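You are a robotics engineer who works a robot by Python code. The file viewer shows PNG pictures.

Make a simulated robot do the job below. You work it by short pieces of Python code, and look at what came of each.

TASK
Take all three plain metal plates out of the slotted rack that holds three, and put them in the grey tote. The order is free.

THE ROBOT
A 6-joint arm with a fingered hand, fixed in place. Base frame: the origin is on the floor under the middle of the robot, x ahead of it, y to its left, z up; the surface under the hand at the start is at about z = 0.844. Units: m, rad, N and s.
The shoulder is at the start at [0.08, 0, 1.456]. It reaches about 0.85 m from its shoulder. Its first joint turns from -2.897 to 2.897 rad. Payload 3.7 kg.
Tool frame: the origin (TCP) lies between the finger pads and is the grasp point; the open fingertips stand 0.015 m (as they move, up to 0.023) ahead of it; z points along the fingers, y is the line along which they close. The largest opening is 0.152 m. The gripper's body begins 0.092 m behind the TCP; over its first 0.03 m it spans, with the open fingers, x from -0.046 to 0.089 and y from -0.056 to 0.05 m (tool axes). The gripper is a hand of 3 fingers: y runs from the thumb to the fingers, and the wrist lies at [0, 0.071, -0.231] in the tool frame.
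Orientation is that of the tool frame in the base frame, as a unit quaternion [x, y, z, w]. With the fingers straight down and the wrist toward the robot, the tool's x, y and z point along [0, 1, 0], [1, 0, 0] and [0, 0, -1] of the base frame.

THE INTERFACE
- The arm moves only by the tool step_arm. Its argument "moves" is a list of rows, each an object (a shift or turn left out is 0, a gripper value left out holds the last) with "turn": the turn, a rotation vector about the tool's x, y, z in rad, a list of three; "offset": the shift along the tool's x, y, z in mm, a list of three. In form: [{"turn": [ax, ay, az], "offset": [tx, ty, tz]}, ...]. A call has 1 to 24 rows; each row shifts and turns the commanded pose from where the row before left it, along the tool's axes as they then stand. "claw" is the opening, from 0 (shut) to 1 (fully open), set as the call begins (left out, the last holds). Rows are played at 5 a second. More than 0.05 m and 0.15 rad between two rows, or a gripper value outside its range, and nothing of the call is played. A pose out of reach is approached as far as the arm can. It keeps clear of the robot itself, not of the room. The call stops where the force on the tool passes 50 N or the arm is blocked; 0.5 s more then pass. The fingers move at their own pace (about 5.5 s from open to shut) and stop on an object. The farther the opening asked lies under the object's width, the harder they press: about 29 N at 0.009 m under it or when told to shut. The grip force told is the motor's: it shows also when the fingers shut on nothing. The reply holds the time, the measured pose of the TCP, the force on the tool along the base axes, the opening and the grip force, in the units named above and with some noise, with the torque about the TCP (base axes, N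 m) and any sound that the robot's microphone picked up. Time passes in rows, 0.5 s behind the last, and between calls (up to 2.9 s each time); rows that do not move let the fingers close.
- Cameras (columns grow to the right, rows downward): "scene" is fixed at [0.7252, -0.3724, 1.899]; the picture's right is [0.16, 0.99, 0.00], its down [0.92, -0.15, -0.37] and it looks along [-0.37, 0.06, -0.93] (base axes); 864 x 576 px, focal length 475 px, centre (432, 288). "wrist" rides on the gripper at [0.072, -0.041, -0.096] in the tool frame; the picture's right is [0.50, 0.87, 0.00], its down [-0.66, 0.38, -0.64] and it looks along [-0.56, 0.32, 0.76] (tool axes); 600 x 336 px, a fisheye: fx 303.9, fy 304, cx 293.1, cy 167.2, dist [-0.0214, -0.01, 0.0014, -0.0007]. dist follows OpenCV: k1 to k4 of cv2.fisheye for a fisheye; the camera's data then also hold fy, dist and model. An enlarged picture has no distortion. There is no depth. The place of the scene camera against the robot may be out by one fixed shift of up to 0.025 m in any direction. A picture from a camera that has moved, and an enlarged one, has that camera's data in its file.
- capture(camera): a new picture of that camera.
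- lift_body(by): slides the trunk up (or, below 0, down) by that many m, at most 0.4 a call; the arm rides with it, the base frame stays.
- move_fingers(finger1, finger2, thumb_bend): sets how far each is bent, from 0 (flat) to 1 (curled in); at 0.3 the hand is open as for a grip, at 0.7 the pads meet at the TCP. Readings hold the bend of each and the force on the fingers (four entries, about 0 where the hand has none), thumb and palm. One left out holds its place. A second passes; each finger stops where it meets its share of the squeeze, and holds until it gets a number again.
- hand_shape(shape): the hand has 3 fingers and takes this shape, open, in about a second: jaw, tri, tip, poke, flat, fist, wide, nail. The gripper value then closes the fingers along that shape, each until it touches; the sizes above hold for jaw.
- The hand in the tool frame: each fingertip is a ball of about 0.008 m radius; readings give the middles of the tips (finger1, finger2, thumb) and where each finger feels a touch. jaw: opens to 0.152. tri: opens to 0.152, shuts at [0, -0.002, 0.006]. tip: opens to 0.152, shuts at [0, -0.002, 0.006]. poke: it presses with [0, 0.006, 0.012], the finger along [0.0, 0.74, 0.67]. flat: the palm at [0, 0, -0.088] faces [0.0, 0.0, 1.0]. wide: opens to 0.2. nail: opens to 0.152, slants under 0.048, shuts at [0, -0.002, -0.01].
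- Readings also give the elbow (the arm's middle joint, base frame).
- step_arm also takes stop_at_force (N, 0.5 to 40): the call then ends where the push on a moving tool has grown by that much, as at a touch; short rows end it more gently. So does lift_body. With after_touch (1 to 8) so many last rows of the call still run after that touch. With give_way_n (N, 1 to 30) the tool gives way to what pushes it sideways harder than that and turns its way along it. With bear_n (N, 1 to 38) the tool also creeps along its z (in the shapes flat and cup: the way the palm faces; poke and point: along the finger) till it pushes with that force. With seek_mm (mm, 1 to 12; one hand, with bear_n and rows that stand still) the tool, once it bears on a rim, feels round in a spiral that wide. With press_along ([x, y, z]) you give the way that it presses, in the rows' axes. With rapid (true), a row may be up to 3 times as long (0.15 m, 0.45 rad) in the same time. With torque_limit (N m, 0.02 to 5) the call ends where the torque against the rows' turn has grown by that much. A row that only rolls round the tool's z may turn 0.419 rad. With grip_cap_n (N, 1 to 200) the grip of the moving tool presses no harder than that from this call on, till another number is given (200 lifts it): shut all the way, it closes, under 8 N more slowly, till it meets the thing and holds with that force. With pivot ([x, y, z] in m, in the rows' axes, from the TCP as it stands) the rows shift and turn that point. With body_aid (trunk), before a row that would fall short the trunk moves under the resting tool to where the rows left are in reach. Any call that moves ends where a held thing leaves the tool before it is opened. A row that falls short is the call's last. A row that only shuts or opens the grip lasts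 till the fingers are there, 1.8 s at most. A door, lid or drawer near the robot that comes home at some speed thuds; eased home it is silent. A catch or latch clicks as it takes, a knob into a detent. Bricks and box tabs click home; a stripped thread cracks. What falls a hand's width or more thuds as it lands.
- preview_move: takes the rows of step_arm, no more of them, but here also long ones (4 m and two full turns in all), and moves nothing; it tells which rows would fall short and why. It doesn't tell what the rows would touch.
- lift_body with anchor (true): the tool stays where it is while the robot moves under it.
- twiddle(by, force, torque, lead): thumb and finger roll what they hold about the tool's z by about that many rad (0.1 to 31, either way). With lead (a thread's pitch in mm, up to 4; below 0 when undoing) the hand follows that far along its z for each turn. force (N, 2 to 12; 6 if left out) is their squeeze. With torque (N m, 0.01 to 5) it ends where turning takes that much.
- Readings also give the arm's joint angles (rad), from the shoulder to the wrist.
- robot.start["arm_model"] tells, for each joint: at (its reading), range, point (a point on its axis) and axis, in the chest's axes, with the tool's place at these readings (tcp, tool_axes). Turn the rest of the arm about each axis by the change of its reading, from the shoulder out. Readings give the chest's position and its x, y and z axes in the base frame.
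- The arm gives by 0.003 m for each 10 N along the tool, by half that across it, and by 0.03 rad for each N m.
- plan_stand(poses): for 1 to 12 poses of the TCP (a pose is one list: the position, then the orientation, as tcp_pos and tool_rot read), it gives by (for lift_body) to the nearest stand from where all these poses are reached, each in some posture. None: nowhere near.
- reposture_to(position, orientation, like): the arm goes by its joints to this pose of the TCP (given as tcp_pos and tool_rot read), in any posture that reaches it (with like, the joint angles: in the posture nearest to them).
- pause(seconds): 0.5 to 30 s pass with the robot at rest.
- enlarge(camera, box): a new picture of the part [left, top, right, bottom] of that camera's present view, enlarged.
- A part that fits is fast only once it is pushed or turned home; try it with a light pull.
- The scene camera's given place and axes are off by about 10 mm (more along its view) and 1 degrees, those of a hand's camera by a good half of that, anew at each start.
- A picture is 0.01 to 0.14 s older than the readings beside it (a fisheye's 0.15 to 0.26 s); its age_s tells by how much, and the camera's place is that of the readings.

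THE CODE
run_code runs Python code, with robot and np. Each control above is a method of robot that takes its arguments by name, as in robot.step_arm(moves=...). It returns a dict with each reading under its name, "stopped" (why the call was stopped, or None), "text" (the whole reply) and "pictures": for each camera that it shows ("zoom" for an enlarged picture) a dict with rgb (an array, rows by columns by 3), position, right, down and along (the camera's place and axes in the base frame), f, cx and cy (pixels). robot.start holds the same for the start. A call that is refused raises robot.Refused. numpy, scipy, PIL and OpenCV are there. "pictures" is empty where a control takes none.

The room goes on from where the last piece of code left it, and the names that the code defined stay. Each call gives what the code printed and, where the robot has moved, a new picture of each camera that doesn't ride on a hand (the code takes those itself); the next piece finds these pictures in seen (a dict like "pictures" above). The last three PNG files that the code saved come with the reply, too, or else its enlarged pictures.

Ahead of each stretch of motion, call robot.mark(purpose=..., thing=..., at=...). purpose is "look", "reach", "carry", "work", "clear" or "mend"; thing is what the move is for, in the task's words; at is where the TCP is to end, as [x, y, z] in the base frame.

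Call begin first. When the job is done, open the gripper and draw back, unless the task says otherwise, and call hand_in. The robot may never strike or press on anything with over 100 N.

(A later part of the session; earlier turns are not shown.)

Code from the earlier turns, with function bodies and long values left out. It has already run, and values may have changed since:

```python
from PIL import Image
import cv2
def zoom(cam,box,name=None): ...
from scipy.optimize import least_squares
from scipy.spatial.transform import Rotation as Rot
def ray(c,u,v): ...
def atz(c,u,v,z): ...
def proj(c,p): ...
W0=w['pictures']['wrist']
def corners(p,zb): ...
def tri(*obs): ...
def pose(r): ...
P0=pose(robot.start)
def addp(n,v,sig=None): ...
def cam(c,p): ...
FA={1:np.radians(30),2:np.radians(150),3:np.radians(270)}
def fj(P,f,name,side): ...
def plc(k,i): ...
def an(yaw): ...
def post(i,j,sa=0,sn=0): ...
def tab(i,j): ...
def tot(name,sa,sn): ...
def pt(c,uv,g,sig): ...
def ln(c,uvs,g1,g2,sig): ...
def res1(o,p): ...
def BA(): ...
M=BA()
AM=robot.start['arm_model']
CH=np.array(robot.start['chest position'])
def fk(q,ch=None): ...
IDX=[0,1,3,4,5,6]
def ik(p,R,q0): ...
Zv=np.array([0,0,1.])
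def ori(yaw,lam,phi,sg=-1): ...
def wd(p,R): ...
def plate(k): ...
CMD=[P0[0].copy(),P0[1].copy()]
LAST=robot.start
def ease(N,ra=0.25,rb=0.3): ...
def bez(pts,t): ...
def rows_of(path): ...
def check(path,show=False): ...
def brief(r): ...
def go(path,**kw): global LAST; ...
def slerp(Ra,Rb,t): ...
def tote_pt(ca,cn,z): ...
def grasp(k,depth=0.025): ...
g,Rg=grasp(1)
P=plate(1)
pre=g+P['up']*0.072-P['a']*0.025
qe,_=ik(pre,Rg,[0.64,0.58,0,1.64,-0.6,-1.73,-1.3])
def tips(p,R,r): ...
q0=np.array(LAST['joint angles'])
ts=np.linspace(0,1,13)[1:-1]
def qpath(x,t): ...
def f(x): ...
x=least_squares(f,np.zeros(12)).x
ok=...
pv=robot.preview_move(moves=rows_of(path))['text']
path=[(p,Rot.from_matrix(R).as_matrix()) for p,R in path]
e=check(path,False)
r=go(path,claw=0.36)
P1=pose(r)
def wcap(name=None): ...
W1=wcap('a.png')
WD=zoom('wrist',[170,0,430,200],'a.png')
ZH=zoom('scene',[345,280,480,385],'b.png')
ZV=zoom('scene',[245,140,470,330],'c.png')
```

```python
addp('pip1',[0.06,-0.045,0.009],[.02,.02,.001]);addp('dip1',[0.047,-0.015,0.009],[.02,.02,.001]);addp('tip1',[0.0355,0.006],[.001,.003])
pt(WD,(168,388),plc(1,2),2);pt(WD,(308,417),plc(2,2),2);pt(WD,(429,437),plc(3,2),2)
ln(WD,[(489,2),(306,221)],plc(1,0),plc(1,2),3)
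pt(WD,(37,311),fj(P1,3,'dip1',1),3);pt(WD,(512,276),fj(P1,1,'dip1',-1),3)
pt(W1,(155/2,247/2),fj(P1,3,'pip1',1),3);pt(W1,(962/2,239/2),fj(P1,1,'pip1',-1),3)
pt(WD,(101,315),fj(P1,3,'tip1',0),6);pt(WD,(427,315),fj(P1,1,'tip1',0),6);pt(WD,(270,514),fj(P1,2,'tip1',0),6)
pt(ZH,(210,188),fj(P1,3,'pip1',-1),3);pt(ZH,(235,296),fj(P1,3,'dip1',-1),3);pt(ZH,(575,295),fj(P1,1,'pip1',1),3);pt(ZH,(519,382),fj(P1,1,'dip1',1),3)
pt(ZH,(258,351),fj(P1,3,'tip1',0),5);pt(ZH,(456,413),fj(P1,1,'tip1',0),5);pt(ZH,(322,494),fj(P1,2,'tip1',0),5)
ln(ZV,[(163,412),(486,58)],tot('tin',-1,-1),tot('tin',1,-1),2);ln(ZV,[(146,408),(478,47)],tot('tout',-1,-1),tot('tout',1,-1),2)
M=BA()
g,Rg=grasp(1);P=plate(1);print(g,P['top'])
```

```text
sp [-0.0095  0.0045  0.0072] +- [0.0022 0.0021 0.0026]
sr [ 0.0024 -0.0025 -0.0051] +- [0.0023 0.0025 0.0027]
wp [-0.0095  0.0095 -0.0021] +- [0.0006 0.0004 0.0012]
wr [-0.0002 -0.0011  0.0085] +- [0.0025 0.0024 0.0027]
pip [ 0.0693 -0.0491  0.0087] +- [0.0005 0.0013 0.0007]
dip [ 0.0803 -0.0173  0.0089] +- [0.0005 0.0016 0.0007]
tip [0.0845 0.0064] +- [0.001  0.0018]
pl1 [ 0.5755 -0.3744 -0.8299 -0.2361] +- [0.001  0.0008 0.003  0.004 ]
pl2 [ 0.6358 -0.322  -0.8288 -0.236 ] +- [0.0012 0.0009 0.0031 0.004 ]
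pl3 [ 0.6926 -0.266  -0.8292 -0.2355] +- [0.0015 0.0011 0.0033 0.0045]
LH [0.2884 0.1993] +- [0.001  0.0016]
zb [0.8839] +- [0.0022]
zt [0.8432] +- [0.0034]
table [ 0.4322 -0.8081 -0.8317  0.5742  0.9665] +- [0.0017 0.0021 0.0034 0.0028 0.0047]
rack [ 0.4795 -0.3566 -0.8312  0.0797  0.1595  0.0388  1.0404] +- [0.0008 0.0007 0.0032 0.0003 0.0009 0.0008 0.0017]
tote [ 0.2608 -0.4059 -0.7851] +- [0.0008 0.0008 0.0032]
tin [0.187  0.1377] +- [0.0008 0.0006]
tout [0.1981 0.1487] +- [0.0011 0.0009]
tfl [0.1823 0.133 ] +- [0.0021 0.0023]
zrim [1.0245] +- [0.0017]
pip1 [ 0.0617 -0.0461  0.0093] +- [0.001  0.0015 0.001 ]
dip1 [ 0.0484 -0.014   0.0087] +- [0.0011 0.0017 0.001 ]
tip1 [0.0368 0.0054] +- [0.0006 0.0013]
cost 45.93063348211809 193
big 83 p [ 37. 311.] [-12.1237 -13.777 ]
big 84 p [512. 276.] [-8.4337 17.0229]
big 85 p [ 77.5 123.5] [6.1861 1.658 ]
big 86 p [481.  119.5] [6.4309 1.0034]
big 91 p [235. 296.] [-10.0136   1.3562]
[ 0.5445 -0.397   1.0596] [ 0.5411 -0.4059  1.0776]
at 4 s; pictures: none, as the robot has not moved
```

```python
path=[(bez([CMD[0],g+P['up']*0.03-P['a']*0.008,g],t),slerp(CMD[1],Rg,t)) for t in ease(6,0.3,0.5)]
e=check(path)
robot.mark(purpose='reach',thing='plain metal plate nearest the tote',at=g.tolist())
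r=go(path,claw=0.25)
if not r['stopped'] and np.linalg.norm(r['contact_force'])<3:
    r=go([tuple(CMD)]*2,claw=0.0)
W2=wcap('a.png')
ZH2=zoom('scene',[330,290,510,470],'b.png')
```

```text
rows 6 max mm 18.5 max rad 0.001 ik err 0.0 dq 0.069 qend [ 0.6149  0.5854  0.      1.3581 -0.6118 -1.5065 -1.1391]
every row is in reach
fingertips at the last pose, as now bent (base frame): [[0.548, -0.368, 1.041], [0.574, -0.41, 1.077], [0.522, -0.424, 1.046]]
time: 5.2
tcp_pos: [0.5437, -0.397, 1.059]
tool_rot: [0.411, 0.845, -0.031, 0.341]
contact_force: [0.0, -0.2, 0.3]
wrist_torque: [-0.04, -0.02, 0.01]
width: 0.0389
grasp_force: 0.0
shape: jaw
bend: [0.6, 0.6, 0.6]
finger forces: [0.0, 0.0, 0.0, 0.1, 0.0, 0.0]
fingertips: [[0.0243, 0.0138, 0.0059], [-0.0244, 0.0142, 0.0057], [0.0001, -0.0277, 0.0059]]
joint angles: [0.616, 0.588, 0.0, 1.351, -0.613, -1.499, -1.141]
elbow: [0.2605, -0.1267, 1.1922]
joints allow a turn about the tool's z of: [4.363, -1.571]
trunk travel left (down, up): [-0.816, 0.024]
chest position: [0.0016, 0.0001, 1.4552]
chest axes: [[1.0, 0.0, -0.0001], [0.0, 1.0, 0.0], [0.0001, 0.0, 1.0]]
err [-0.0008 -0.     -0.0006] [-0.0062  0.0027  0.0037]
time: 7.9
tcp_pos: [0.5449, -0.3976, 1.0587]
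tool_rot: [0.412, 0.845, -0.029, 0.34]
contact_force: [1.0, -0.4, -1.3]
mean force: [0.3, -0.08, 0.11]
wrist_torque: [0.04, 0.01, 0.0]
width: 0.0018
grasp_force: 28.7
shape: jaw
bend: [0.71, 0.71, 0.69]
finger forces: [0.1, 0.0, 0.0, 0.0, 27.6, 0.1]
fingertips: [[0.0046, 0.0031, 0.0054], [-0.0055, 0.0032, 0.0046], [0.0001, -0.0092, 0.006]]
touch: [-, -, [0.0004, -0.0045, 0.0059]]
joint angles: [0.616, 0.588, 0.0, 1.351, -0.613, -1.501, -1.141]
elbow: [0.2578, -0.1265, 1.1899]
joints allow a turn about the tool's z of: [4.363, -1.571]
trunk travel left (down, up): [-0.816, 0.024]
chest position: [0.0021, -0.0004, 1.4552]
chest axes: [[1.0, 0.0, -0.0004], [0.0, 1.0, 0.0004], [0.0004, -0.0004, 1.0]]
err [ 0.0004 -0.0006 -0.0009] [-0.0014  0.0027  0.0033]
taken
at 8 s; pictures: scene, a.png, b.png
```

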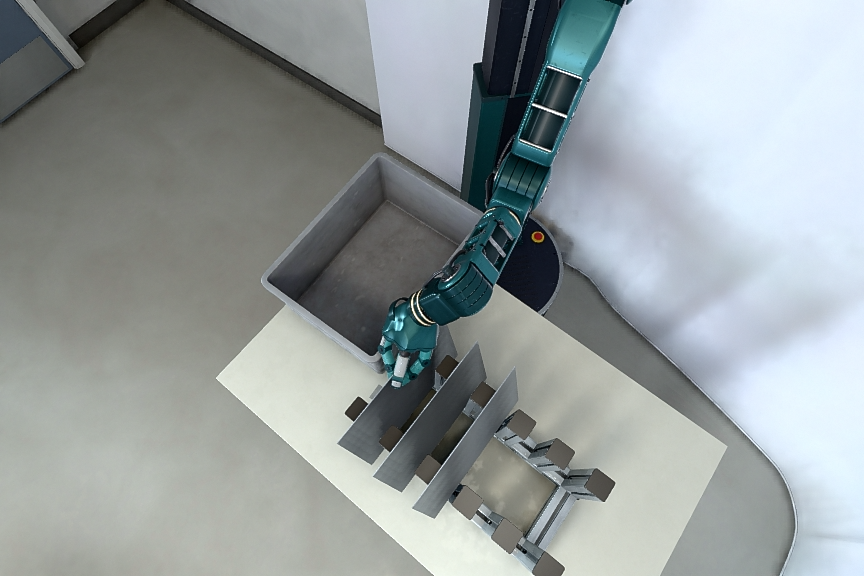

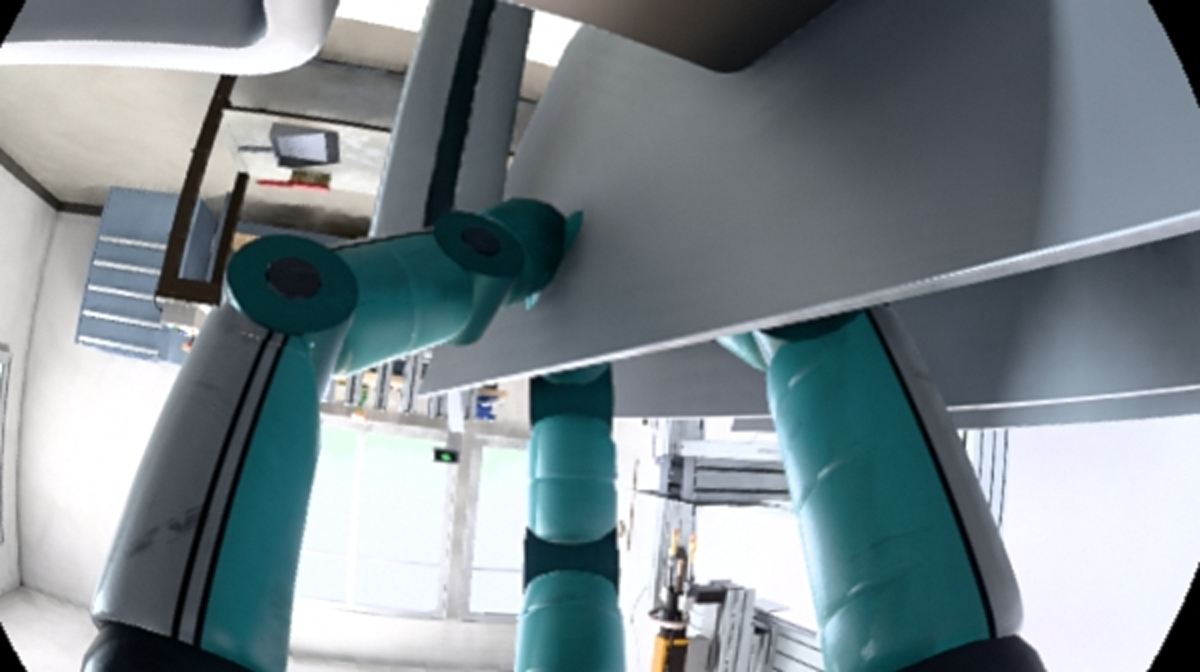

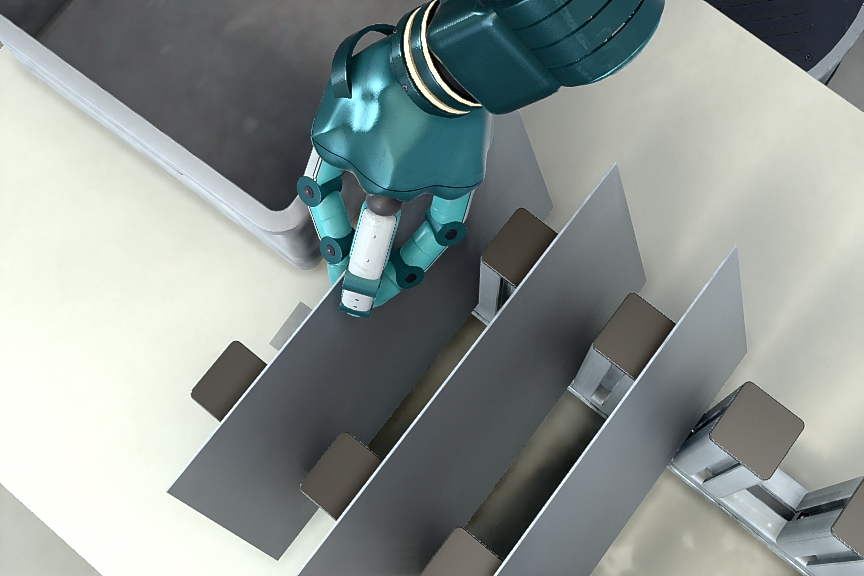

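```python
P2=pose(LAST)
WE=zoom('wrist',[220,70,340,180],'a.png');WE['pose']=P2
ZH3=zoom('scene',[365,345,440,405],'b.png')
print([proj(cam(ZH2,M),plc(1,i)(M)) for i in range(4)])
print([proj(cam(W2,M),plc(1,i)(M))*2 for i in range(4)])
print([proj(cam(W2,M),P['top']+P['a']*d)*2 for d in (0,-0.05,-0.08,-0.1,-0.11)])
print(P2[1].T@(P['top']-P2[0]))
for t in LAST['fingertips']: print(proj(cam(WE,M),P2[0]+P2[1]@t))
```

```text
[array([505.9511,  76.7062]), array([552.9019, 206.9626]), array([166.8577, 491.7963]), array([277.9215, 560.1546])]
[array([1417.2888,  114.0255]), array([ 955.8998, -355.3774]), array([419.7385, 395.5361]), array([569.4977,  44.3117])]
[array([514.8944, 371.7658]), array([634.3542, 341.4123]), array([812.1757, 295.1677]), array([1040.1181,  233.7841]), array([1185.986 ,  192.8379])]
[-0.0153 -0.0037 -0.0139]
[389.8973 328.8121]
[333.965  417.7101]
[238.0249 303.2153]
at 8 s; pictures: a.png, b.png
```

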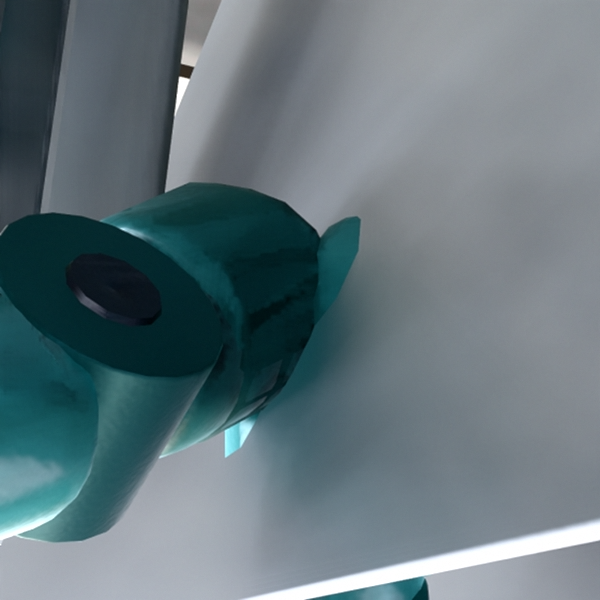

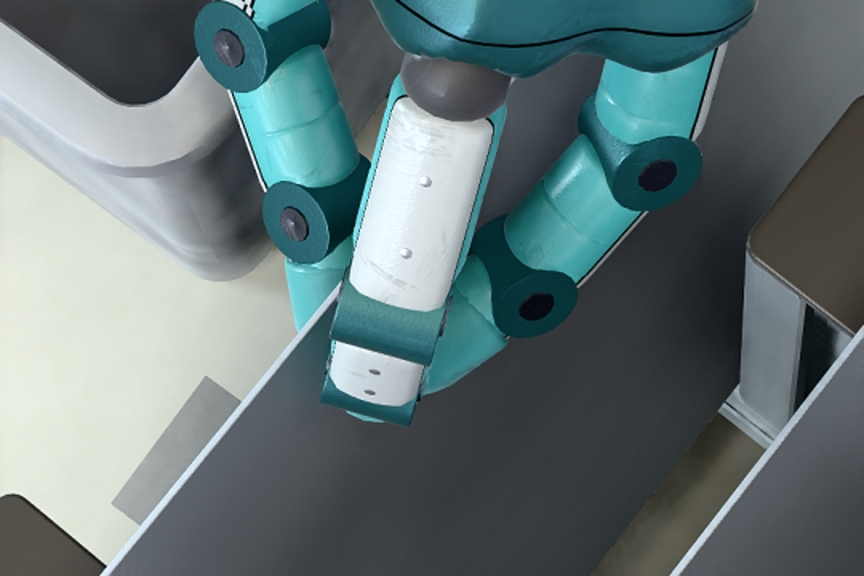

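```python
def pframe(yaw,lam,psi=0):
    a,n=an(yaw);up=np.cos(lam)*Zv+np.sin(lam)*n;nn=np.cos(lam)*n-np.sin(lam)*Zv
    return np.column_stack([a*np.cos(psi)+up*np.sin(psi),nn,up*np.cos(psi)-a*np.sin(psi)])
def sethold(b,F,tp):
    global HOLD
    HOLD=(F.T@(tp[0]-b),F.T@tp[1])
def held(b,F): return b+F@HOLD[0],F@HOLD[1]
sethold(P['b'],pframe(P['yaw'],P['lam']),CMD);print(HOLD)
def sm(x): x=np.clip(x,0,1);return x*x*(3-2*x)
def liftpose(P,h):
    w=1-(1-min(h/0.15,1))**2
    return held(P['b']+Zv*h-P['n']*0.018*w,pframe(P['yaw'],P['lam']*(1-w)-0.09*w))
path=[liftpose(P,0.175*t) for t in ease(11,0.4,0.3)]
e=check(path,True)
robot.mark(purpose='carry',thing='plain metal plate, to the grey tote',at=tote_pt(0,-0.04,0.88).tolist())
if e<0.002:
    r=go(path)
W3=wcap('a.png')
ZH4=zoom('scene',[290,250,560,490],'b.png')
```

```text
(array([-0.0043,  0.004 ,  0.1798]), array([[-0.788 , -0.    ,  0.6157],
       [ 0.    ,  1.    , -0.    ],
       [-0.6157, -0.    , -0.788 ]]))
[ 0.5448 -0.3967  1.0637] [ 0.6113  0.5896  0.      1.3653 -0.6194 -1.5176 -1.146 ] 0.0 elbow [ 0.2599 -0.1265  1.191 ]
[ 0.5455 -0.396   1.0752] [ 0.6013  0.6022  0.      1.3847 -0.6403 -1.548  -1.1661] 0.0 elbow [ 0.2639 -0.1266  1.1938]
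[ 0.5466 -0.395   1.0926] [ 0.5876  0.6227  0.      1.4112 -0.6701 -1.591  -1.1978] 0.0 elbow [ 0.27   -0.127   1.1984]
[ 0.5478 -0.394   1.1135] [ 0.5734  0.6495  0.      1.4393 -0.7028 -1.6386 -1.2374] 0.0 elbow [ 0.2775 -0.128   1.2046]
[ 0.5488 -0.3931  1.1353] [ 0.5614  0.6798  0.      1.465  -0.733  -1.6842 -1.2801] 0.0 elbow [ 0.2853 -0.1296  1.2118]
[ 0.5495 -0.3924  1.1569] [ 0.5524  0.712   0.      1.4872 -0.7586 -1.7261 -1.3227] 0.0 elbow [ 0.293  -0.1318  1.2198]
[ 0.55   -0.3919  1.1785] [ 0.5462  0.7462  0.      1.5065 -0.7792 -1.7653 -1.3648] 0.0 elbow [ 0.3006 -0.1346  1.2284]
[ 0.5503 -0.3916  1.1999] [ 0.543   0.7822  0.      1.523  -0.7948 -1.8025 -1.4054] 0.0 elbow [ 0.3079 -0.138   1.2378]
[ 0.5504 -0.3916  1.2195] [ 0.5424  0.8171  0.      1.5357 -0.8047 -1.8356 -1.4411] 0.0 elbow [ 0.3143 -0.1417  1.2472]
[ 0.5504 -0.3916  1.2333] [ 0.5424  0.8429  0.      1.5422 -0.8114 -1.8579 -1.4654] 0.0 elbow [ 0.3188 -0.1444  1.2543]
[ 0.5504 -0.3916  1.2383] [ 0.5424  0.8524  0.      1.544  -0.8138 -1.8657 -1.474 ] 0.0 elbow [ 0.3204 -0.1454  1.257 ]
rows 11 max mm 21.9 max rad 0.028 ik err 0.0 dq 0.048 qend [ 0.5424  0.8524  0.      1.544  -0.8138 -1.8657 -1.474 ]
every row is in reach
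fingertips at the last pose, as now bent (base frame): [[0.553, -0.39, 1.231], [0.557, -0.396, 1.238], [0.547, -0.401, 1.232]]
time: 10.5
tcp_pos: [0.5496, -0.393, 1.2389]
tool_rot: [0.396, 0.859, -0.092, 0.312]
contact_force: [-0.4, -1.3, -6.8]
wrist_torque: [0.03, 0.05, 0.02]
width: 0.0019
grasp_force: 29.0
shape: jaw
bend: [0.71, 0.71, 0.69]
finger forces: [0.0, 0.1, 0.1, 0.1, 27.5, 0.0]
fingertips: [[0.0046, 0.0031, 0.0054], [-0.0055, 0.0032, 0.0046], [0.0001, -0.0092, 0.006]]
touch: [-, -, [0.0004, -0.0041, 0.0057]]
joint angles: [0.546, 0.86, 0.0, 1.534, -0.813, -1.866, -1.478]
elbow: [0.321, -0.147, 1.26]
joints allow a turn about the tool's z of: [0.175, -1.571]
trunk travel left (down, up): [-0.816, 0.024]
chest position: [0.0016, -0.0023, 1.4548]
chest axes: [[1.0, 0.0, -0.0009], [0.0, 1.0, 0.0008], [0.0009, -0.0008, 1.0]]
err [-0.0008 -0.0014  0.0006] [ 0.0038  0.0046 -0.003 ]
taken
at 11 s; pictures: scene, a.png, b.png
```

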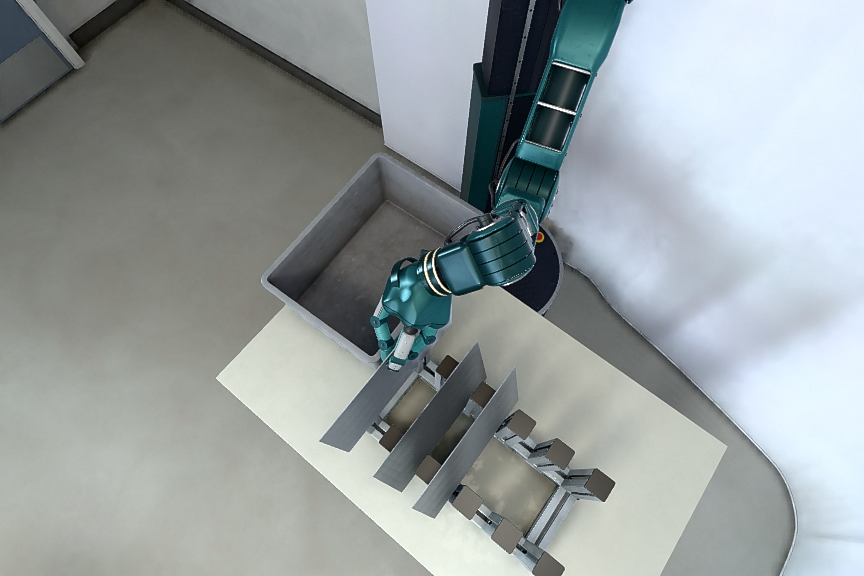

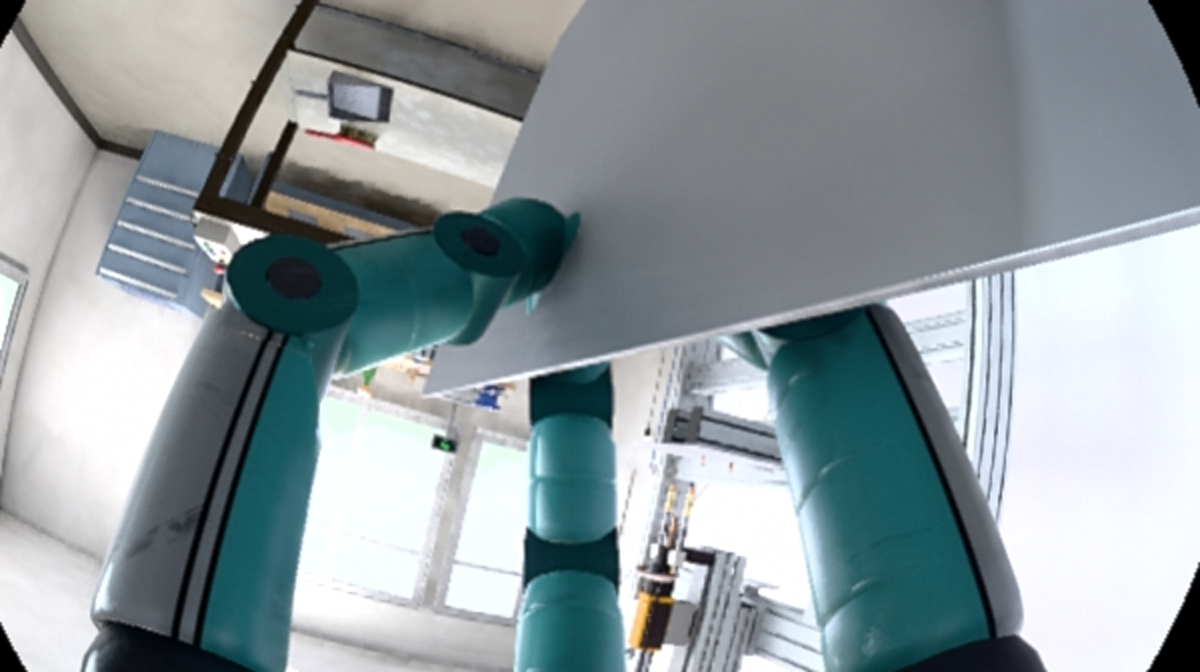

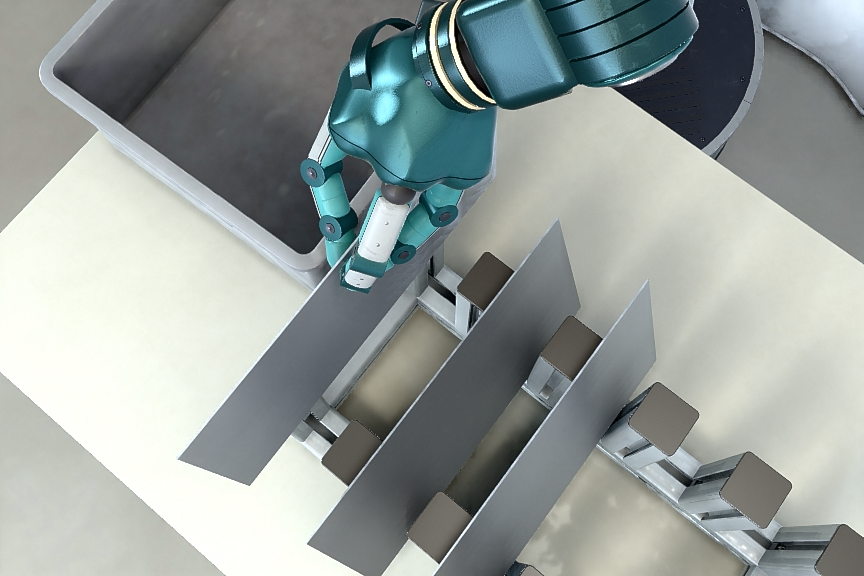

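```python
L,H=M['LH']
LC=[np.array(v) for v in [(-L/2,0,H),(-L/2,0,0),(L/2,0,H),(L/2,0,0)]]
def nominal(tp):
    F=tp[1]@HOLD[1].T;return tp[0]-F@HOLD[0],F
def fit_held(tp,pts_):
    b,F=nominal(tp);piv=np.array([0,0,H-0.025])
    def bf(x):
        F2=F@Rot.from_rotvec(x[:3]).as_matrix();return b+F@piv-F2@piv+F@x[3:],F2
    def f(x):
        b2,F2=bf(x);return np.concatenate([proj(cam(c,M),b2+F2@LC[i])-uv for c,i,uv in pts_]+[x[3:]/0.001])
    r=least_squares(f,np.zeros(6));print('rot about a,nn,up (deg)',np.degrees(r.x[:3]),'shift',r.x[3:],r.fun);return bf(r.x)
b3,F3=fit_held(pose(LAST),[(ZH4,2,(178,459)),(ZH4,3,(249,485)),(W3,2,(212,198))])
print([b3+F3@c for c in LC])
```

```text
rot about a,nn,up (deg) [-2.7974  0.0021  1.1896] shift [-0.0002  0.      0.0004] [-0.2837 -0.213  -0.1306  0.1548  0.6724 -0.302  -0.2252  0.0142  0.3854]
[array([ 0.4499, -0.2945,  1.259 ]), array([ 0.4551, -0.2883,  1.0599]), array([ 0.6482, -0.5038,  1.2577]), array([ 0.6535, -0.4976,  1.0586])]
at 11 s; pictures: none, as the robot has not moved
```

```python
from scipy.interpolate import BSpline
SH=CH+np.array(AM['point'][1]);pe=np.array(AM['point'][3]);pw=np.array(AM['point'][5])
LU=np.linalg.norm(pe-AM['point'][1]);LF=np.linalg.norm(pw-pe)
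TA=np.array(AM['tool_axes']);WT=TA@(pw-AM['tcp']);D7=TA@np.array(AM['axis'][6])
EOFF=np.arcsin(AM['axis'][4][2])-np.arcsin((pw-pe)[2]/LF)
def j6(p,R):
    w=p+R@WT-SH;rh=np.hypot(w[0],w[1]);d=np.linalg.norm(w)
    e=np.arctan2(w[2],rh)+np.arccos(np.clip((d*d+LF*LF-LU*LU)/(2*d*LF),-1,1))+EOFF
    f=np.array([w[0]/rh*np.cos(e),w[1]/rh*np.cos(e),np.sin(e)]);return -np.arccos(f@(R@D7))
print(j6(*CMD))
ty=M['tote'][2];ta,tn=an(ty);TC=tote_pt(0,0,0);ZR_=M['zrim'][0];ZF=0.845
def boxd(q,h): d=np.abs(q)-h;return np.linalg.norm(np.maximum(d,0),axis=-1)+np.minimum(d.max(-1),0)
def d_tote(X):
    q=np.stack([(X-TC)@ta,(X-TC)@tn],-1);z=X[...,2];f=np.clip((z-ZF)/(ZR_-ZF),0,1)[...,None]
    din=-boxd(q,M['tfl']*(1-f)+M['tin']*f);dout=boxd(q,M['tout']);dh=np.maximum(din,dout);dz=z-ZR_
    return np.hypot(np.maximum(dh,0),np.maximum(dz,0))+np.minimum(np.maximum(dh,dz),0)
def d_posts(X):
    a,n=an(M['rack'][2]);out=[]
    for i in range(6):
        for j in (0,1):
            q=X-(post(i,j)(M)-Zv*0.1);out.append(boxd(np.stack([q@a,q@n,q[...,2]],-1),np.array([.02,.02,.1])))
    return np.min(out,0)
PP=np.array([(x,0,0) for x in np.linspace(-L/2,L/2,31)]+[(x,0,z) for x in(-L/2,L/2) for z in np.linspace(0.005,H,40)])
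def st2bf(v,sag=1.0): return tote_pt(v[0],v[1],v[2]),pframe(ty+v[3],v[4]*sag,v[5])
PIV=np.array([0,0,H-0.025])
def st2tool(v):
    b,F=st2bf(v,0.46);Fh=pframe(ty+v[3],v[4],v[5]);return held(b+F@PIV-Fh@PIV,Fh)
def tool2st(tp):
    return least_squares(lambda v:np.r_[st2tool(v)[0]-tp[0],0.3*Rot.from_matrix(st2tool(v)[1]@tp[1].T).as_rotvec()],[0.2,0.2,1,0,0,0]).x
def spl(C,t):
    n=len(C);kn=np.r_[[0]*3,np.linspace(0,1,n-2),[1]*3];return BSpline(kn,C,3)(t)
def plan_carry(v0,v1,init,N=40):
    WW=np.array([1,1,1,0.25,0.15,0.6])
    def f(x):
        C=np.vstack([v0,x.reshape(-1,6),v1]);V=spl(C,np.linspace(0,1,N));out=[(np.diff(V,axis=0)*WW).ravel(),3*(np.diff(V,2,axis=0)*WW).ravel()]
        X=np.array([b+PP@F.T for b,F in (st2bf(v,0.46) for v in V)])
        need=np.interp(V[:,2],[0.87,0.97],[0.011,0.018])
        out.append(10*np.maximum(0,need-d_tote(X).min(1)));out.append(10*np.maximum(0,0.016-d_posts(X).min(1)))
        out.append([3*max(0,-1.985-j6(*st2tool(v))) for v in V])
        return np.concatenate(out)
    r=least_squares(f,np.array(init,float).ravel(),max_nfev=60,x_scale=0.05);return np.vstack([v0,r.x.reshape(-1,6),v1])
v0=tool2st(CMD);v1=np.array([0.005,0.119,ZF+0.012,-0.02,-0.15,0]);print(v0)
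C1=plan_carry(v0,v1,[[0.16,0.19,1.06,0,-0.05,0],[0.09,0.13,1.06,0.06,0,0],[0.015,0.08,1.05,0.1,0.05,0.02],[0.005,0.09,0.98,0.06,0,0],[0.005,0.11,0.9,0,-0.1,0]])
def report(V):
    for v in V:
        b,F=st2bf(v,0.46);X=b+PP@F.T;tp=st2tool(v);print(v,'tote %.3f post %.3f j6 %.3f tcp_n %.3f'%(d_tote(X).min(),d_posts(X).min(),j6(*tp),(tp[0]-TC)@tn))
V=spl(C1,ease(22,0.2,0.25));report(V)
path=[st2tool(v) for v in V];e=check(path,True)
```

```text
-1.8655623834801678
[ 0.1991  0.2184  1.0583 -0.0449 -0.09   -0.    ]
[ 0.1956  0.2163  1.0584 -0.0426 -0.0864  0.0007] tote 0.076 post 0.021 j6 -1.871 tcp_n 0.213
[ 0.1856  0.2104  1.0586 -0.0359 -0.0762  0.0028] tote 0.070 post 0.018 j6 -1.885 tcp_n 0.208
[ 0.1706  0.2015  1.0586 -0.0257 -0.0611  0.006 ] tote 0.062 post 0.018 j6 -1.903 tcp_n 0.200
[ 0.1524  0.1907  1.0583 -0.0138 -0.0433  0.0098] tote 0.054 post 0.017 j6 -1.921 tcp_n 0.191
[ 0.1331  0.1793  1.0576 -0.0026 -0.0258  0.0139] tote 0.044 post 0.017 j6 -1.938 tcp_n 0.181
[ 0.1136  0.1678  1.0564  0.0064 -0.01    0.0181] tote 0.034 post 0.016 j6 -1.953 tcp_n 0.171
[0.0937 0.1562 1.0547 0.0125 0.0039 0.0223] tote 0.028 post 0.019 j6 -1.966 tcp_n 0.160
[0.0742 0.145  1.0519 0.0159 0.0151 0.0264] tote 0.024 post 0.026 j6 -1.978 tcp_n 0.150
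[0.056  0.1348 1.0473 0.0173 0.023  0.0297] tote 0.019 post 0.034 j6 -1.985 tcp_n 0.141
[0.0403 0.1262 1.0402 0.0173 0.027  0.0319] tote 0.018 post 0.041 j6 -1.984 tcp_n 0.132
[0.0281 0.1199 1.0297 0.0168 0.0264 0.0324] tote 0.018 post 0.047 j6 -1.972 tcp_n 0.126
[0.0199 0.116  1.0156 0.016  0.0208 0.031 ] tote 0.019 post 0.051 j6 -1.948 tcp_n 0.122
[0.0149 0.1142 0.9986 0.0149 0.0106 0.0281] tote 0.021 post 0.052 j6 -1.913 tcp_n 0.119
[ 0.0122  0.1139  0.9796  0.013  -0.0038  0.0244] tote 0.021 post 0.053 j6 -1.870 tcp_n 0.117
[ 0.0107  0.1144  0.9595  0.0102 -0.0221  0.0201] tote 0.020 post 0.053 j6 -1.823 tcp_n 0.116
[ 0.0096  0.1152  0.939   0.0061 -0.0438  0.0159] tote 0.019 post 0.053 j6 -1.773 tcp_n 0.115
[ 0.0084  0.1161  0.9186  0.0008 -0.0682  0.0119] tote 0.019 post 0.053 j6 -1.722 tcp_n 0.114
[ 0.0072  0.117   0.8991 -0.0052 -0.0934  0.0082] tote 0.017 post 0.052 j6 -1.672 tcp_n 0.113
[ 0.0062  0.1178  0.8819 -0.0111 -0.1164  0.0049] tote 0.015 post 0.052 j6 -1.626 tcp_n 0.112
[ 0.0055  0.1184  0.8685 -0.0158 -0.1345  0.0023] tote 0.013 post 0.052 j6 -1.589 tcp_n 0.111
[ 0.0051  0.1189  0.8599 -0.0189 -0.1461  0.0006] tote 0.012 post 0.052 j6 -1.565 tcp_n 0.110
[ 0.005  0.119  0.857 -0.02  -0.15  -0.   ] tote 0.011 post 0.052 j6 -1.557 tcp_n 0.110
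[ 0.5466 -0.3903  1.2384] [ 0.5433  0.8426  0.      1.5664 -0.8178 -1.871  -1.4872] 0.0 elbow [ 0.3186 -0.1446  1.2543]
[ 0.5357 -0.3865  1.2385] [ 0.5461  0.8151  0.      1.6284 -0.8289 -1.8849 -1.5243] 0.0 elbow [ 0.3134 -0.1423  1.2467]
[ 0.5193 -0.3809  1.2385] [ 0.5507  0.7749  0.      1.7183 -0.8445 -1.9031 -1.5789] 0.0 elbow [ 0.3054 -0.1389  1.2359]
[ 0.4994 -0.3742  1.2382] [ 0.5573  0.7279  0.      1.8217 -0.8613 -1.9215 -1.6422] 0.0 elbow [ 0.2955 -0.1348  1.2237]
[ 0.4782 -0.3672  1.2374] [ 0.5654  0.6795  0.      1.9257 -0.8768 -1.938  -1.7053] 0.0 elbow [ 0.2847 -0.1304  1.2118]
[ 0.4566 -0.36    1.2361] [ 0.5751  0.6318  0.      2.026  -0.8901 -1.9528 -1.7642] 0.0 elbow [ 0.2735 -0.1259  1.2005]
[ 0.4346 -0.3528  1.2343] [ 0.5865  0.5841  0.      2.1231 -0.9015 -1.9667 -1.8186] 0.0 elbow [ 0.2617 -0.1212  1.1898]
[ 0.413  -0.3457  1.2315] [ 0.5996  0.5362  0.      2.2138 -0.9092 -1.9781 -1.8651] 0.0 elbow [ 0.2494 -0.1163  1.1797]
[ 0.3929 -0.3391  1.2268] [ 0.6143  0.4874  0.      2.293  -0.9107 -1.9848 -1.8988] 0.0 elbow [ 0.2365 -0.1108  1.1701]
[ 0.3757 -0.3336  1.2196] [ 0.63    0.4367  0.      2.3558 -0.9036 -1.9838 -1.9143] 0.0 elbow [ 0.2229 -0.1046  1.1608]
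[ 0.3625 -0.3295  1.2092] [ 0.6456  0.3833  0.      2.397  -0.8863 -1.9721 -1.9066] 0.0 elbow [ 0.2085 -0.0972  1.1518]
[ 0.3538 -0.3269  1.1951] [ 0.6602  0.3277  0.      2.414  -0.8594 -1.9479 -1.8752] 0.0 elbow [ 0.1936 -0.0886  1.1434]
[ 0.3488 -0.3256  1.1782] [ 0.6739  0.2724  0.      2.4104 -0.8265 -1.9131 -1.8266] 0.0 elbow [ 0.1787 -0.0792  1.1359]
[ 0.3463 -0.3253  1.1593] [ 0.6875  0.2198  0.      2.3911 -0.7908 -1.8704 -1.7682] 0.0 elbow [ 0.1645 -0.0698  1.1298]
[ 0.3451 -0.3255  1.1393] [ 0.7018  0.1716  0.      2.3611 -0.7542 -1.823  -1.7065] 0.0 elbow [ 0.1515 -0.0608  1.1249]
[ 0.3441 -0.326   1.1189] [ 0.718   0.1282  0.      2.3257 -0.7177 -1.7734 -1.6465] 0.0 elbow [ 0.1396 -0.0524  1.1212]
[ 0.3429 -0.3265  1.0985] [ 0.7362  0.0893  0.      2.2872 -0.6816 -1.7224 -1.59  ] 0.0 elbow [ 0.129  -0.0447  1.1184]
[ 0.3417 -0.327   1.079 ] [ 0.755   0.0561  0.      2.2469 -0.6479 -1.6718 -1.5396] 0.0 elbow [ 0.12   -0.038   1.1164]
[ 0.3406 -0.3275  1.0619] [ 0.7722  0.0304  0.      2.2087 -0.6195 -1.6258 -1.4983] 0.0 elbow [ 0.1131 -0.0326  1.1151]
[ 0.3397 -0.328   1.0484] [ 0.7857  0.0126  0.      2.1768 -0.5984 -1.589  -1.4681] 0.0 elbow [ 0.1084 -0.0287  1.1144]
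[ 0.3393 -0.3283  1.0399] [ 0.7943  0.0024  0.      2.1555 -0.5855 -1.5651 -1.4499] 0.0 elbow [ 0.1057 -0.0265  1.114 ]
[ 0.3391 -0.3284  1.0369] [ 0.7972 -0.0009  0.      2.148  -0.5812 -1.5569 -1.4437] 0.0 elbow [ 0.1049 -0.0257  1.1139]
rows 22 max mm 23.2 max rad 0.026 ik err 0.0 dq 0.104 qend [ 0.7972 -0.0009  0.      2.148  -0.5812 -1.5569 -1.4437]
every row is in reach
fingertips at the last pose, as now bent (base frame): [[0.342, -0.326, 1.03], [0.346, -0.332, 1.037], [0.336, -0.338, 1.031]]
at 11 s; pictures: scene
```

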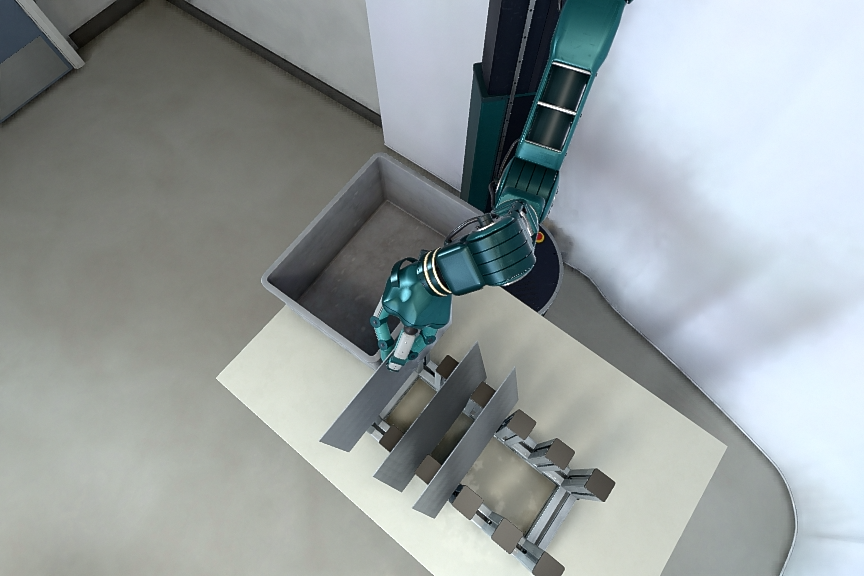

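```python
def st2tool(v):
    b,F=st2bf(v,0.46);Fh=pframe(ty+v[3]+0.23*v[4],v[4],v[5]);return held(b+F@PIV-Fh@PIV,Fh)
def finger_pts(r):
    rr=[0.008,0.036,0.084]
    return [np.array([0.04,-0.094]),np.array([np.interp(r,rr,[0.052,0.0615,0.0693]),np.interp(r,rr,[-0.042,-0.046,-0.049])]),np.array([np.interp(r,rr,[0.026,0.048,0.0803]),np.interp(r,rr,[-0.011,-0.014,-0.017])]),np.array([r,0.006])]
def hand_pts(r):
    out=[];J=finger_pts(r)
    for f in(1,2,3):
        for A,B in zip(J,J[1:]):
            for t in np.linspace(0,1,5):
                q=A+(B-A)*t;out.append([q[0]*np.cos(FA[f]),q[0]*np.sin(FA[f]),q[1]])
    for z,rad in((-0.1,0.044),(-0.115,0.044),(-0.135,0.039)):
        for th in np.linspace(0,2*np.pi,24,endpoint=False): out.append([rad*np.cos(th),rad*np.sin(th),z])
    out+=[[0.077,-0.044,-0.1],[0.077,-0.044,-0.112]]
    return np.array(out)
def hand_clear(tp,r):
    X=tp[0]+hand_pts(r)@tp[1].T;return d_tote(X).min()-0.012,d_posts(X).min()-0.012
v0=tool2st(CMD);v1=np.array([0.005,0.112,ZF+0.015,0,-0.38,0])
C1=plan_carry(v0,v1,C1[1:-1])
V=spl(C1,ease(22,0.2,0.25));report(V)
path=[st2tool(v) for v in V];print([np.round(hand_clear(tp,0.008),3) for tp in path[-4:]])
e=check(path)
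pv=robot.preview_move(moves=rows_of(path))['text']
if e<0.002 and 'would fall short' not in pv and min(min(hand_clear(tp,0.008)) for tp in path)>0.012:
    r=go(path)
    W4=wcap('a.png')
    ZH5=zoom('scene',[260,150,530,390],'b.png')
    WF=zoom('wrist',[150,0,450,200],'c.png');WF['pose']=pose(LAST)
```

```text
[ 0.1955  0.2163  1.0584 -0.023  -0.0867  0.0008] tote 0.076 post 0.020 j6 -1.871 tcp_n 0.213
[ 0.1855  0.2102  1.0584 -0.0197 -0.0773  0.0029] tote 0.070 post 0.018 j6 -1.886 tcp_n 0.208
[ 0.1704  0.2011  1.0584 -0.0143 -0.0627  0.0061] tote 0.062 post 0.018 j6 -1.904 tcp_n 0.200
[ 0.1522  0.19    1.0581 -0.0077 -0.0449  0.01  ] tote 0.053 post 0.017 j6 -1.923 tcp_n 0.190
[ 0.1329  0.1783  1.0574 -0.0009 -0.0266  0.0141] tote 0.043 post 0.017 j6 -1.939 tcp_n 0.180
[ 0.1133  0.1667  1.0562  0.0053 -0.0091  0.0184] tote 0.034 post 0.016 j6 -1.953 tcp_n 0.170
[0.0935 0.1552 1.0546 0.0104 0.0069 0.0227] tote 0.027 post 0.020 j6 -1.964 tcp_n 0.160
[0.074  0.1443 1.0518 0.0144 0.0192 0.0269] tote 0.023 post 0.027 j6 -1.974 tcp_n 0.150
[0.0559 0.1344 1.0472 0.017  0.0249 0.0304] tote 0.019 post 0.034 j6 -1.981 tcp_n 0.140
[0.0403 0.1261 1.0401 0.0182 0.0214 0.0327] tote 0.018 post 0.041 j6 -1.985 tcp_n 0.132
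[0.0281 0.1199 1.0296 0.0178 0.0057 0.0334] tote 0.018 post 0.047 j6 -1.984 tcp_n 0.124
[ 0.0199  0.1159  1.0156  0.0159 -0.023   0.0322] tote 0.019 post 0.051 j6 -1.975 tcp_n 0.118
[ 0.0149  0.1138  0.9988  0.013  -0.0618  0.0295] tote 0.022 post 0.053 j6 -1.956 tcp_n 0.112
[ 0.0122  0.1129  0.9801  0.0098 -0.1068  0.0257] tote 0.023 post 0.055 j6 -1.926 tcp_n 0.108
[ 0.0107  0.1127  0.9602  0.0068 -0.1545  0.0215] tote 0.023 post 0.055 j6 -1.885 tcp_n 0.104
[ 0.0095  0.1126  0.9401  0.0047 -0.2012  0.0171] tote 0.023 post 0.056 j6 -1.836 tcp_n 0.099
[ 0.0083  0.1124  0.9202  0.0033 -0.2461  0.0129] tote 0.022 post 0.056 j6 -1.781 tcp_n 0.096
[ 0.0072  0.1122  0.9011  0.0024 -0.2882  0.0088] tote 0.022 post 0.056 j6 -1.723 tcp_n 0.092
[ 0.0062  0.1121  0.8843  0.0016 -0.3252  0.0052] tote 0.022 post 0.056 j6 -1.670 tcp_n 0.088
[ 0.0055  0.112   0.8712  0.0009 -0.3545  0.0024] tote 0.022 post 0.056 j6 -1.627 tcp_n 0.086
[ 0.0051  0.112   0.8629  0.0002 -0.3734  0.0006] tote 0.021 post 0.057 j6 -1.599 tcp_n 0.084
[ 0.005  0.112  0.86  -0.    -0.38  -0.   ] tote 0.021 post 0.057 j6 -1.590 tcp_n 0.084
[array([0.038, 0.109]), array([0.032, 0.109]), array([0.028, 0.109]), array([0.026, 0.11 ])]
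rows 22 max mm 23.1 max rad 0.05 ik err 0.0 dq 0.104 qend [ 1.0178  0.0278  0.      2.1399 -0.3056 -1.5897 -1.4591]
every row is in reach
fingertips at the last pose, as now bent (base frame): [[0.324, -0.344, 1.032], [0.327, -0.352, 1.039], [0.318, -0.356, 1.03]]
time: 15.2
tcp_pos: [0.3197, -0.3489, 1.0384]
tool_rot: [0.447, 0.817, 0.025, 0.363]
contact_force: [0.4, 0.0, -6.6]
wrist_torque: [-0.06, 0.1, 0.01]
width: 0.0019
grasp_force: 29.0
shape: jaw
bend: [0.71, 0.71, 0.69]
finger forces: [0.1, 38.0, 0.0, 0.0, 30.0, 0.0]
fingertips: [[0.0046, 0.0031, 0.0054], [-0.0055, 0.0032, 0.0046], [0.0001, -0.0092, 0.006]]
touch: [-, [-0.0029, -0.0005, 0.0034], [0.001, -0.0031, 0.0061]]
joint angles: [1.018, 0.033, 0.0, 2.14, -0.311, -1.593, -1.466]
elbow: [0.1044, -0.0429, 1.1161]
joints allow a turn about the tool's z of: [0.524, -1.222]
trunk travel left (down, up): [-0.816, 0.024]
chest position: [0.0011, -0.002, 1.4548]
chest axes: [[1.0, 0.0, -0.0005], [0.0, 1.0, 0.0006], [0.0005, -0.0006, 1.0]]
err [-0.0009 -0.0016  0.0002] [-0.0017  0.0062  0.0018]
taken
at 15 s; pictures: scene, a.png, b.png, c.png
```

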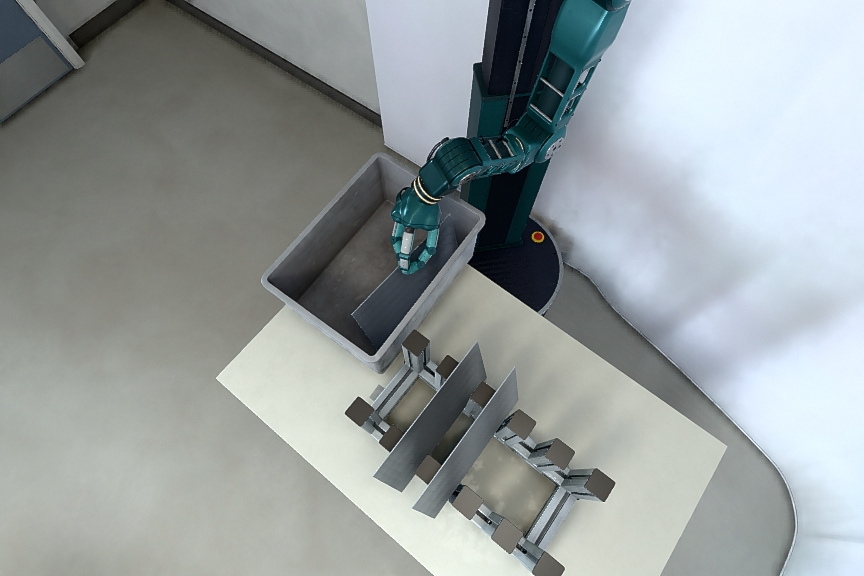

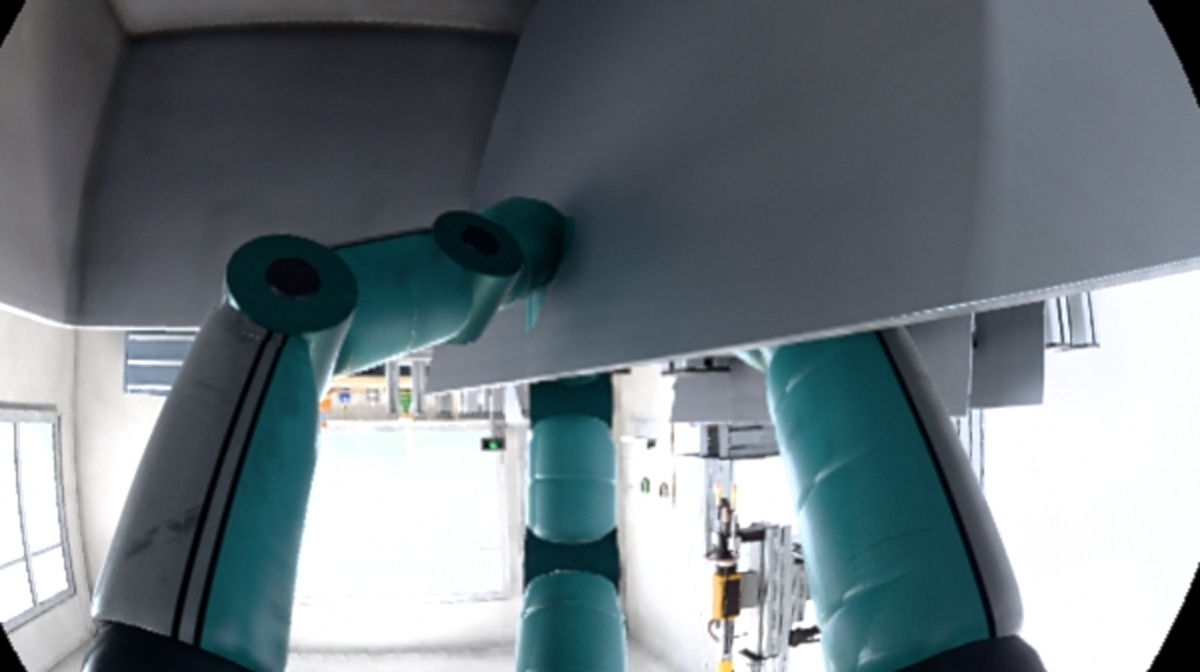

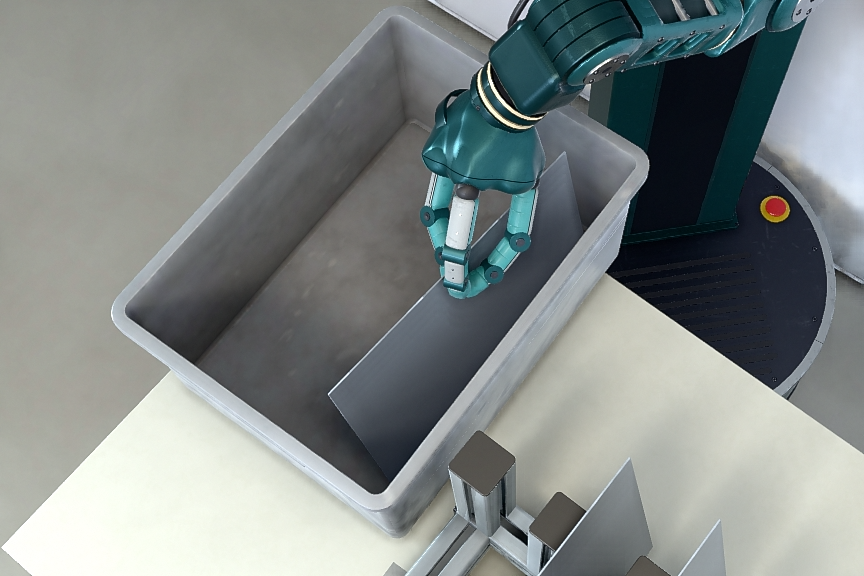

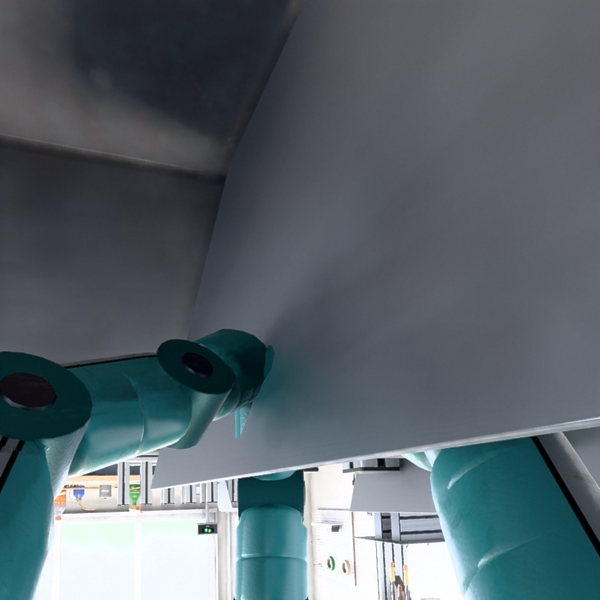

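```python
def fit_held(tp,pts_,lines=(),sp=0.0015,x0=np.zeros(6)):
    b,F=nominal(tp);piv=PIV
    def bf(x):
        F2=F@Rot.from_rotvec(x[:3]).as_matrix();return b+F@piv-F2@piv+F@x[3:],F2
    def f(x):
        b2,F2=bf(x);o=[proj(cam(c,M),b2+F2@LC[i])-uv for c,i,uv in pts_]+[x[3:]/sp]
        o+=[res1(('l',c,np.array(uv,float),(lambda p,i=i:b2+F2@LC[i],lambda p,j=j:b2+F2@LC[j]),1),M) for c,i,j,uv in lines]
        return np.concatenate(o)
    r=least_squares(f,x0);print('rot about a,nn,up (deg)',np.degrees(r.x[:3]),'shift',r.x[3:],r.fun);return bf(r.x)
def tco(X): X=np.array(X);return np.stack([(X-TC)@ta,(X-TC)@tn,X[...,2]],-1)
b4,F4=fit_held(pose(LAST),[(ZH5,2,(329,395)),(ZH5,0,(565,151)),(WF,2,(151,488))],[(ZH5,2,3,(389,478)),(ZH5,0,1,(584,231)),(WF,2,3,(225,178)),(WF,2,3,(188,336))])
print(tco([b4+F4@c for c in LC]));print(np.degrees(np.arcsin(F4[:,2]@tn)),np.degrees(np.arcsin(F4[:,0]@tn)))
print(proj(cam(WF,M),b4+F4@LC[3]),proj(cam(WF,M),tot('tfl',1,1)(M)),proj(cam(W4,M),tot('tfl',1,-1)(M))*2,proj(cam(W4,M),tot('tin',1,-1)(M))*2)
print(tco(pose(LAST)[0]),tco(CMD[0]))
```

```text
rot about a,nn,up (deg) [-8.2779  0.4069 -0.7108] shift [-0.0004  0.0009  0.0007] [-0.6756 -0.6405  0.0894  0.0752  0.5975 -0.3568 -0.2858  0.6188  0.4809
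  0.0092 -0.4436 -0.2419  0.3249]
[[-0.1387  0.0886  1.059 ]
 [-0.1369  0.1339  0.865 ]
 [ 0.1484  0.0611  1.0553]
 [ 0.1501  0.1065  0.8612]]
-13.165836842268275 -5.4601624110580635
[228.8333 162.9322] [256.9102 182.6259] [132.4463  35.6881] [ 70.416  331.3845]
[0.0013 0.082  1.0384] [0.0009 0.0837 1.0382]
at 15 s; pictures: none, as the robot has not moved
```

```python
tpm=pose(LAST);BT=tpm[1].T@(b4-tpm[0]);FT=tpm[1].T@F4
c0=(CMD[0].copy(),CMD[1].copy());bc=c0[0]+c0[1]@BT
path=[]
for dz,w in zip([0.003,0.007,0.011,0.014,0.0165,0.0185,0.0205,0.0225,0.0245,0.0265],[0.25,0.62,0.9,1,1,1,1,1,1,1]):
    Q=Rot.from_rotvec(Zv*np.radians(5.4)*w-F4[:,1]*np.radians(0.5)*w).as_matrix()
    path.append((bc+Q@(c0[0]-bc)-Zv*dz,Q@c0[1]))
print([np.round(hand_clear(tp,0.008),3) for tp in path[-3:]]);e=check(path)
r=go(path,stop_at_force=3.0)
W5=wcap()
ZH6=zoom('scene',[320,190,500,370],'b.png')
WG=zoom('wrist',[150,0,450,200],'c.png');WG['pose']=pose(LAST)
print(tco(pose(LAST)[0]))
```

```text
[array([0.021, 0.107]), array([0.021, 0.107]), array([0.02 , 0.107])]
rows 10 max mm 4.1 max rad 0.034 ik err 0.0 dq 0.035 qend [ 1.0632  0.004   0.      2.0532 -0.2287 -1.4441 -1.541 ]
every row is in reach
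fingertips at the last pose, as now bent (base frame): [[0.325, -0.346, 1.006], [0.329, -0.353, 1.012], [0.32, -0.357, 1.003]]
time: 17.2
tcp_pos: [0.3216, -0.3499, 1.0225]
tool_rot: [0.411, 0.833, 0.042, 0.367]
contact_force: [-0.2, -0.5, -6.0]
wrist_torque: [-0.05, 0.08, 0.01]
width: 0.0019
grasp_force: 29.0
shape: jaw
bend: [0.71, 0.71, 0.69]
finger forces: [0.0, 0.0, 0.0, 0.0, 29.5, 0.0]
fingertips: [[0.0046, 0.0031, 0.0054], [-0.0055, 0.0032, 0.0046], [0.0001, -0.0092, 0.006]]
touch: [-, -, [0.0, -0.0043, 0.0062]]
joint angles: [1.065, 0.019, 0.0, 2.082, -0.23, -1.487, -1.548]
elbow: [0.0995, -0.0381, 1.1155]
joints allow a turn about the tool's z of: [0.698, -1.047]
trunk travel left (down, up): [-0.815, 0.025]
chest position: [0.0011, -0.0019, 1.4548]
chest axes: [[1.0, 0.0, -0.0005], [0.0, 1.0, 0.0005], [0.0005, -0.0005, 1.0]]
stopped in row 7: the force on the tool changed by as much as was asked; the commanded pose now lies on the row's line, as far along as the tool got
err [-0.0003 -0.0008  0.0108] [ 0.0019 -0.0004 -0.0051]
taken
[0.0034 0.0826 1.0225]
at 17 s; pictures: scene, b.png, c.png
```

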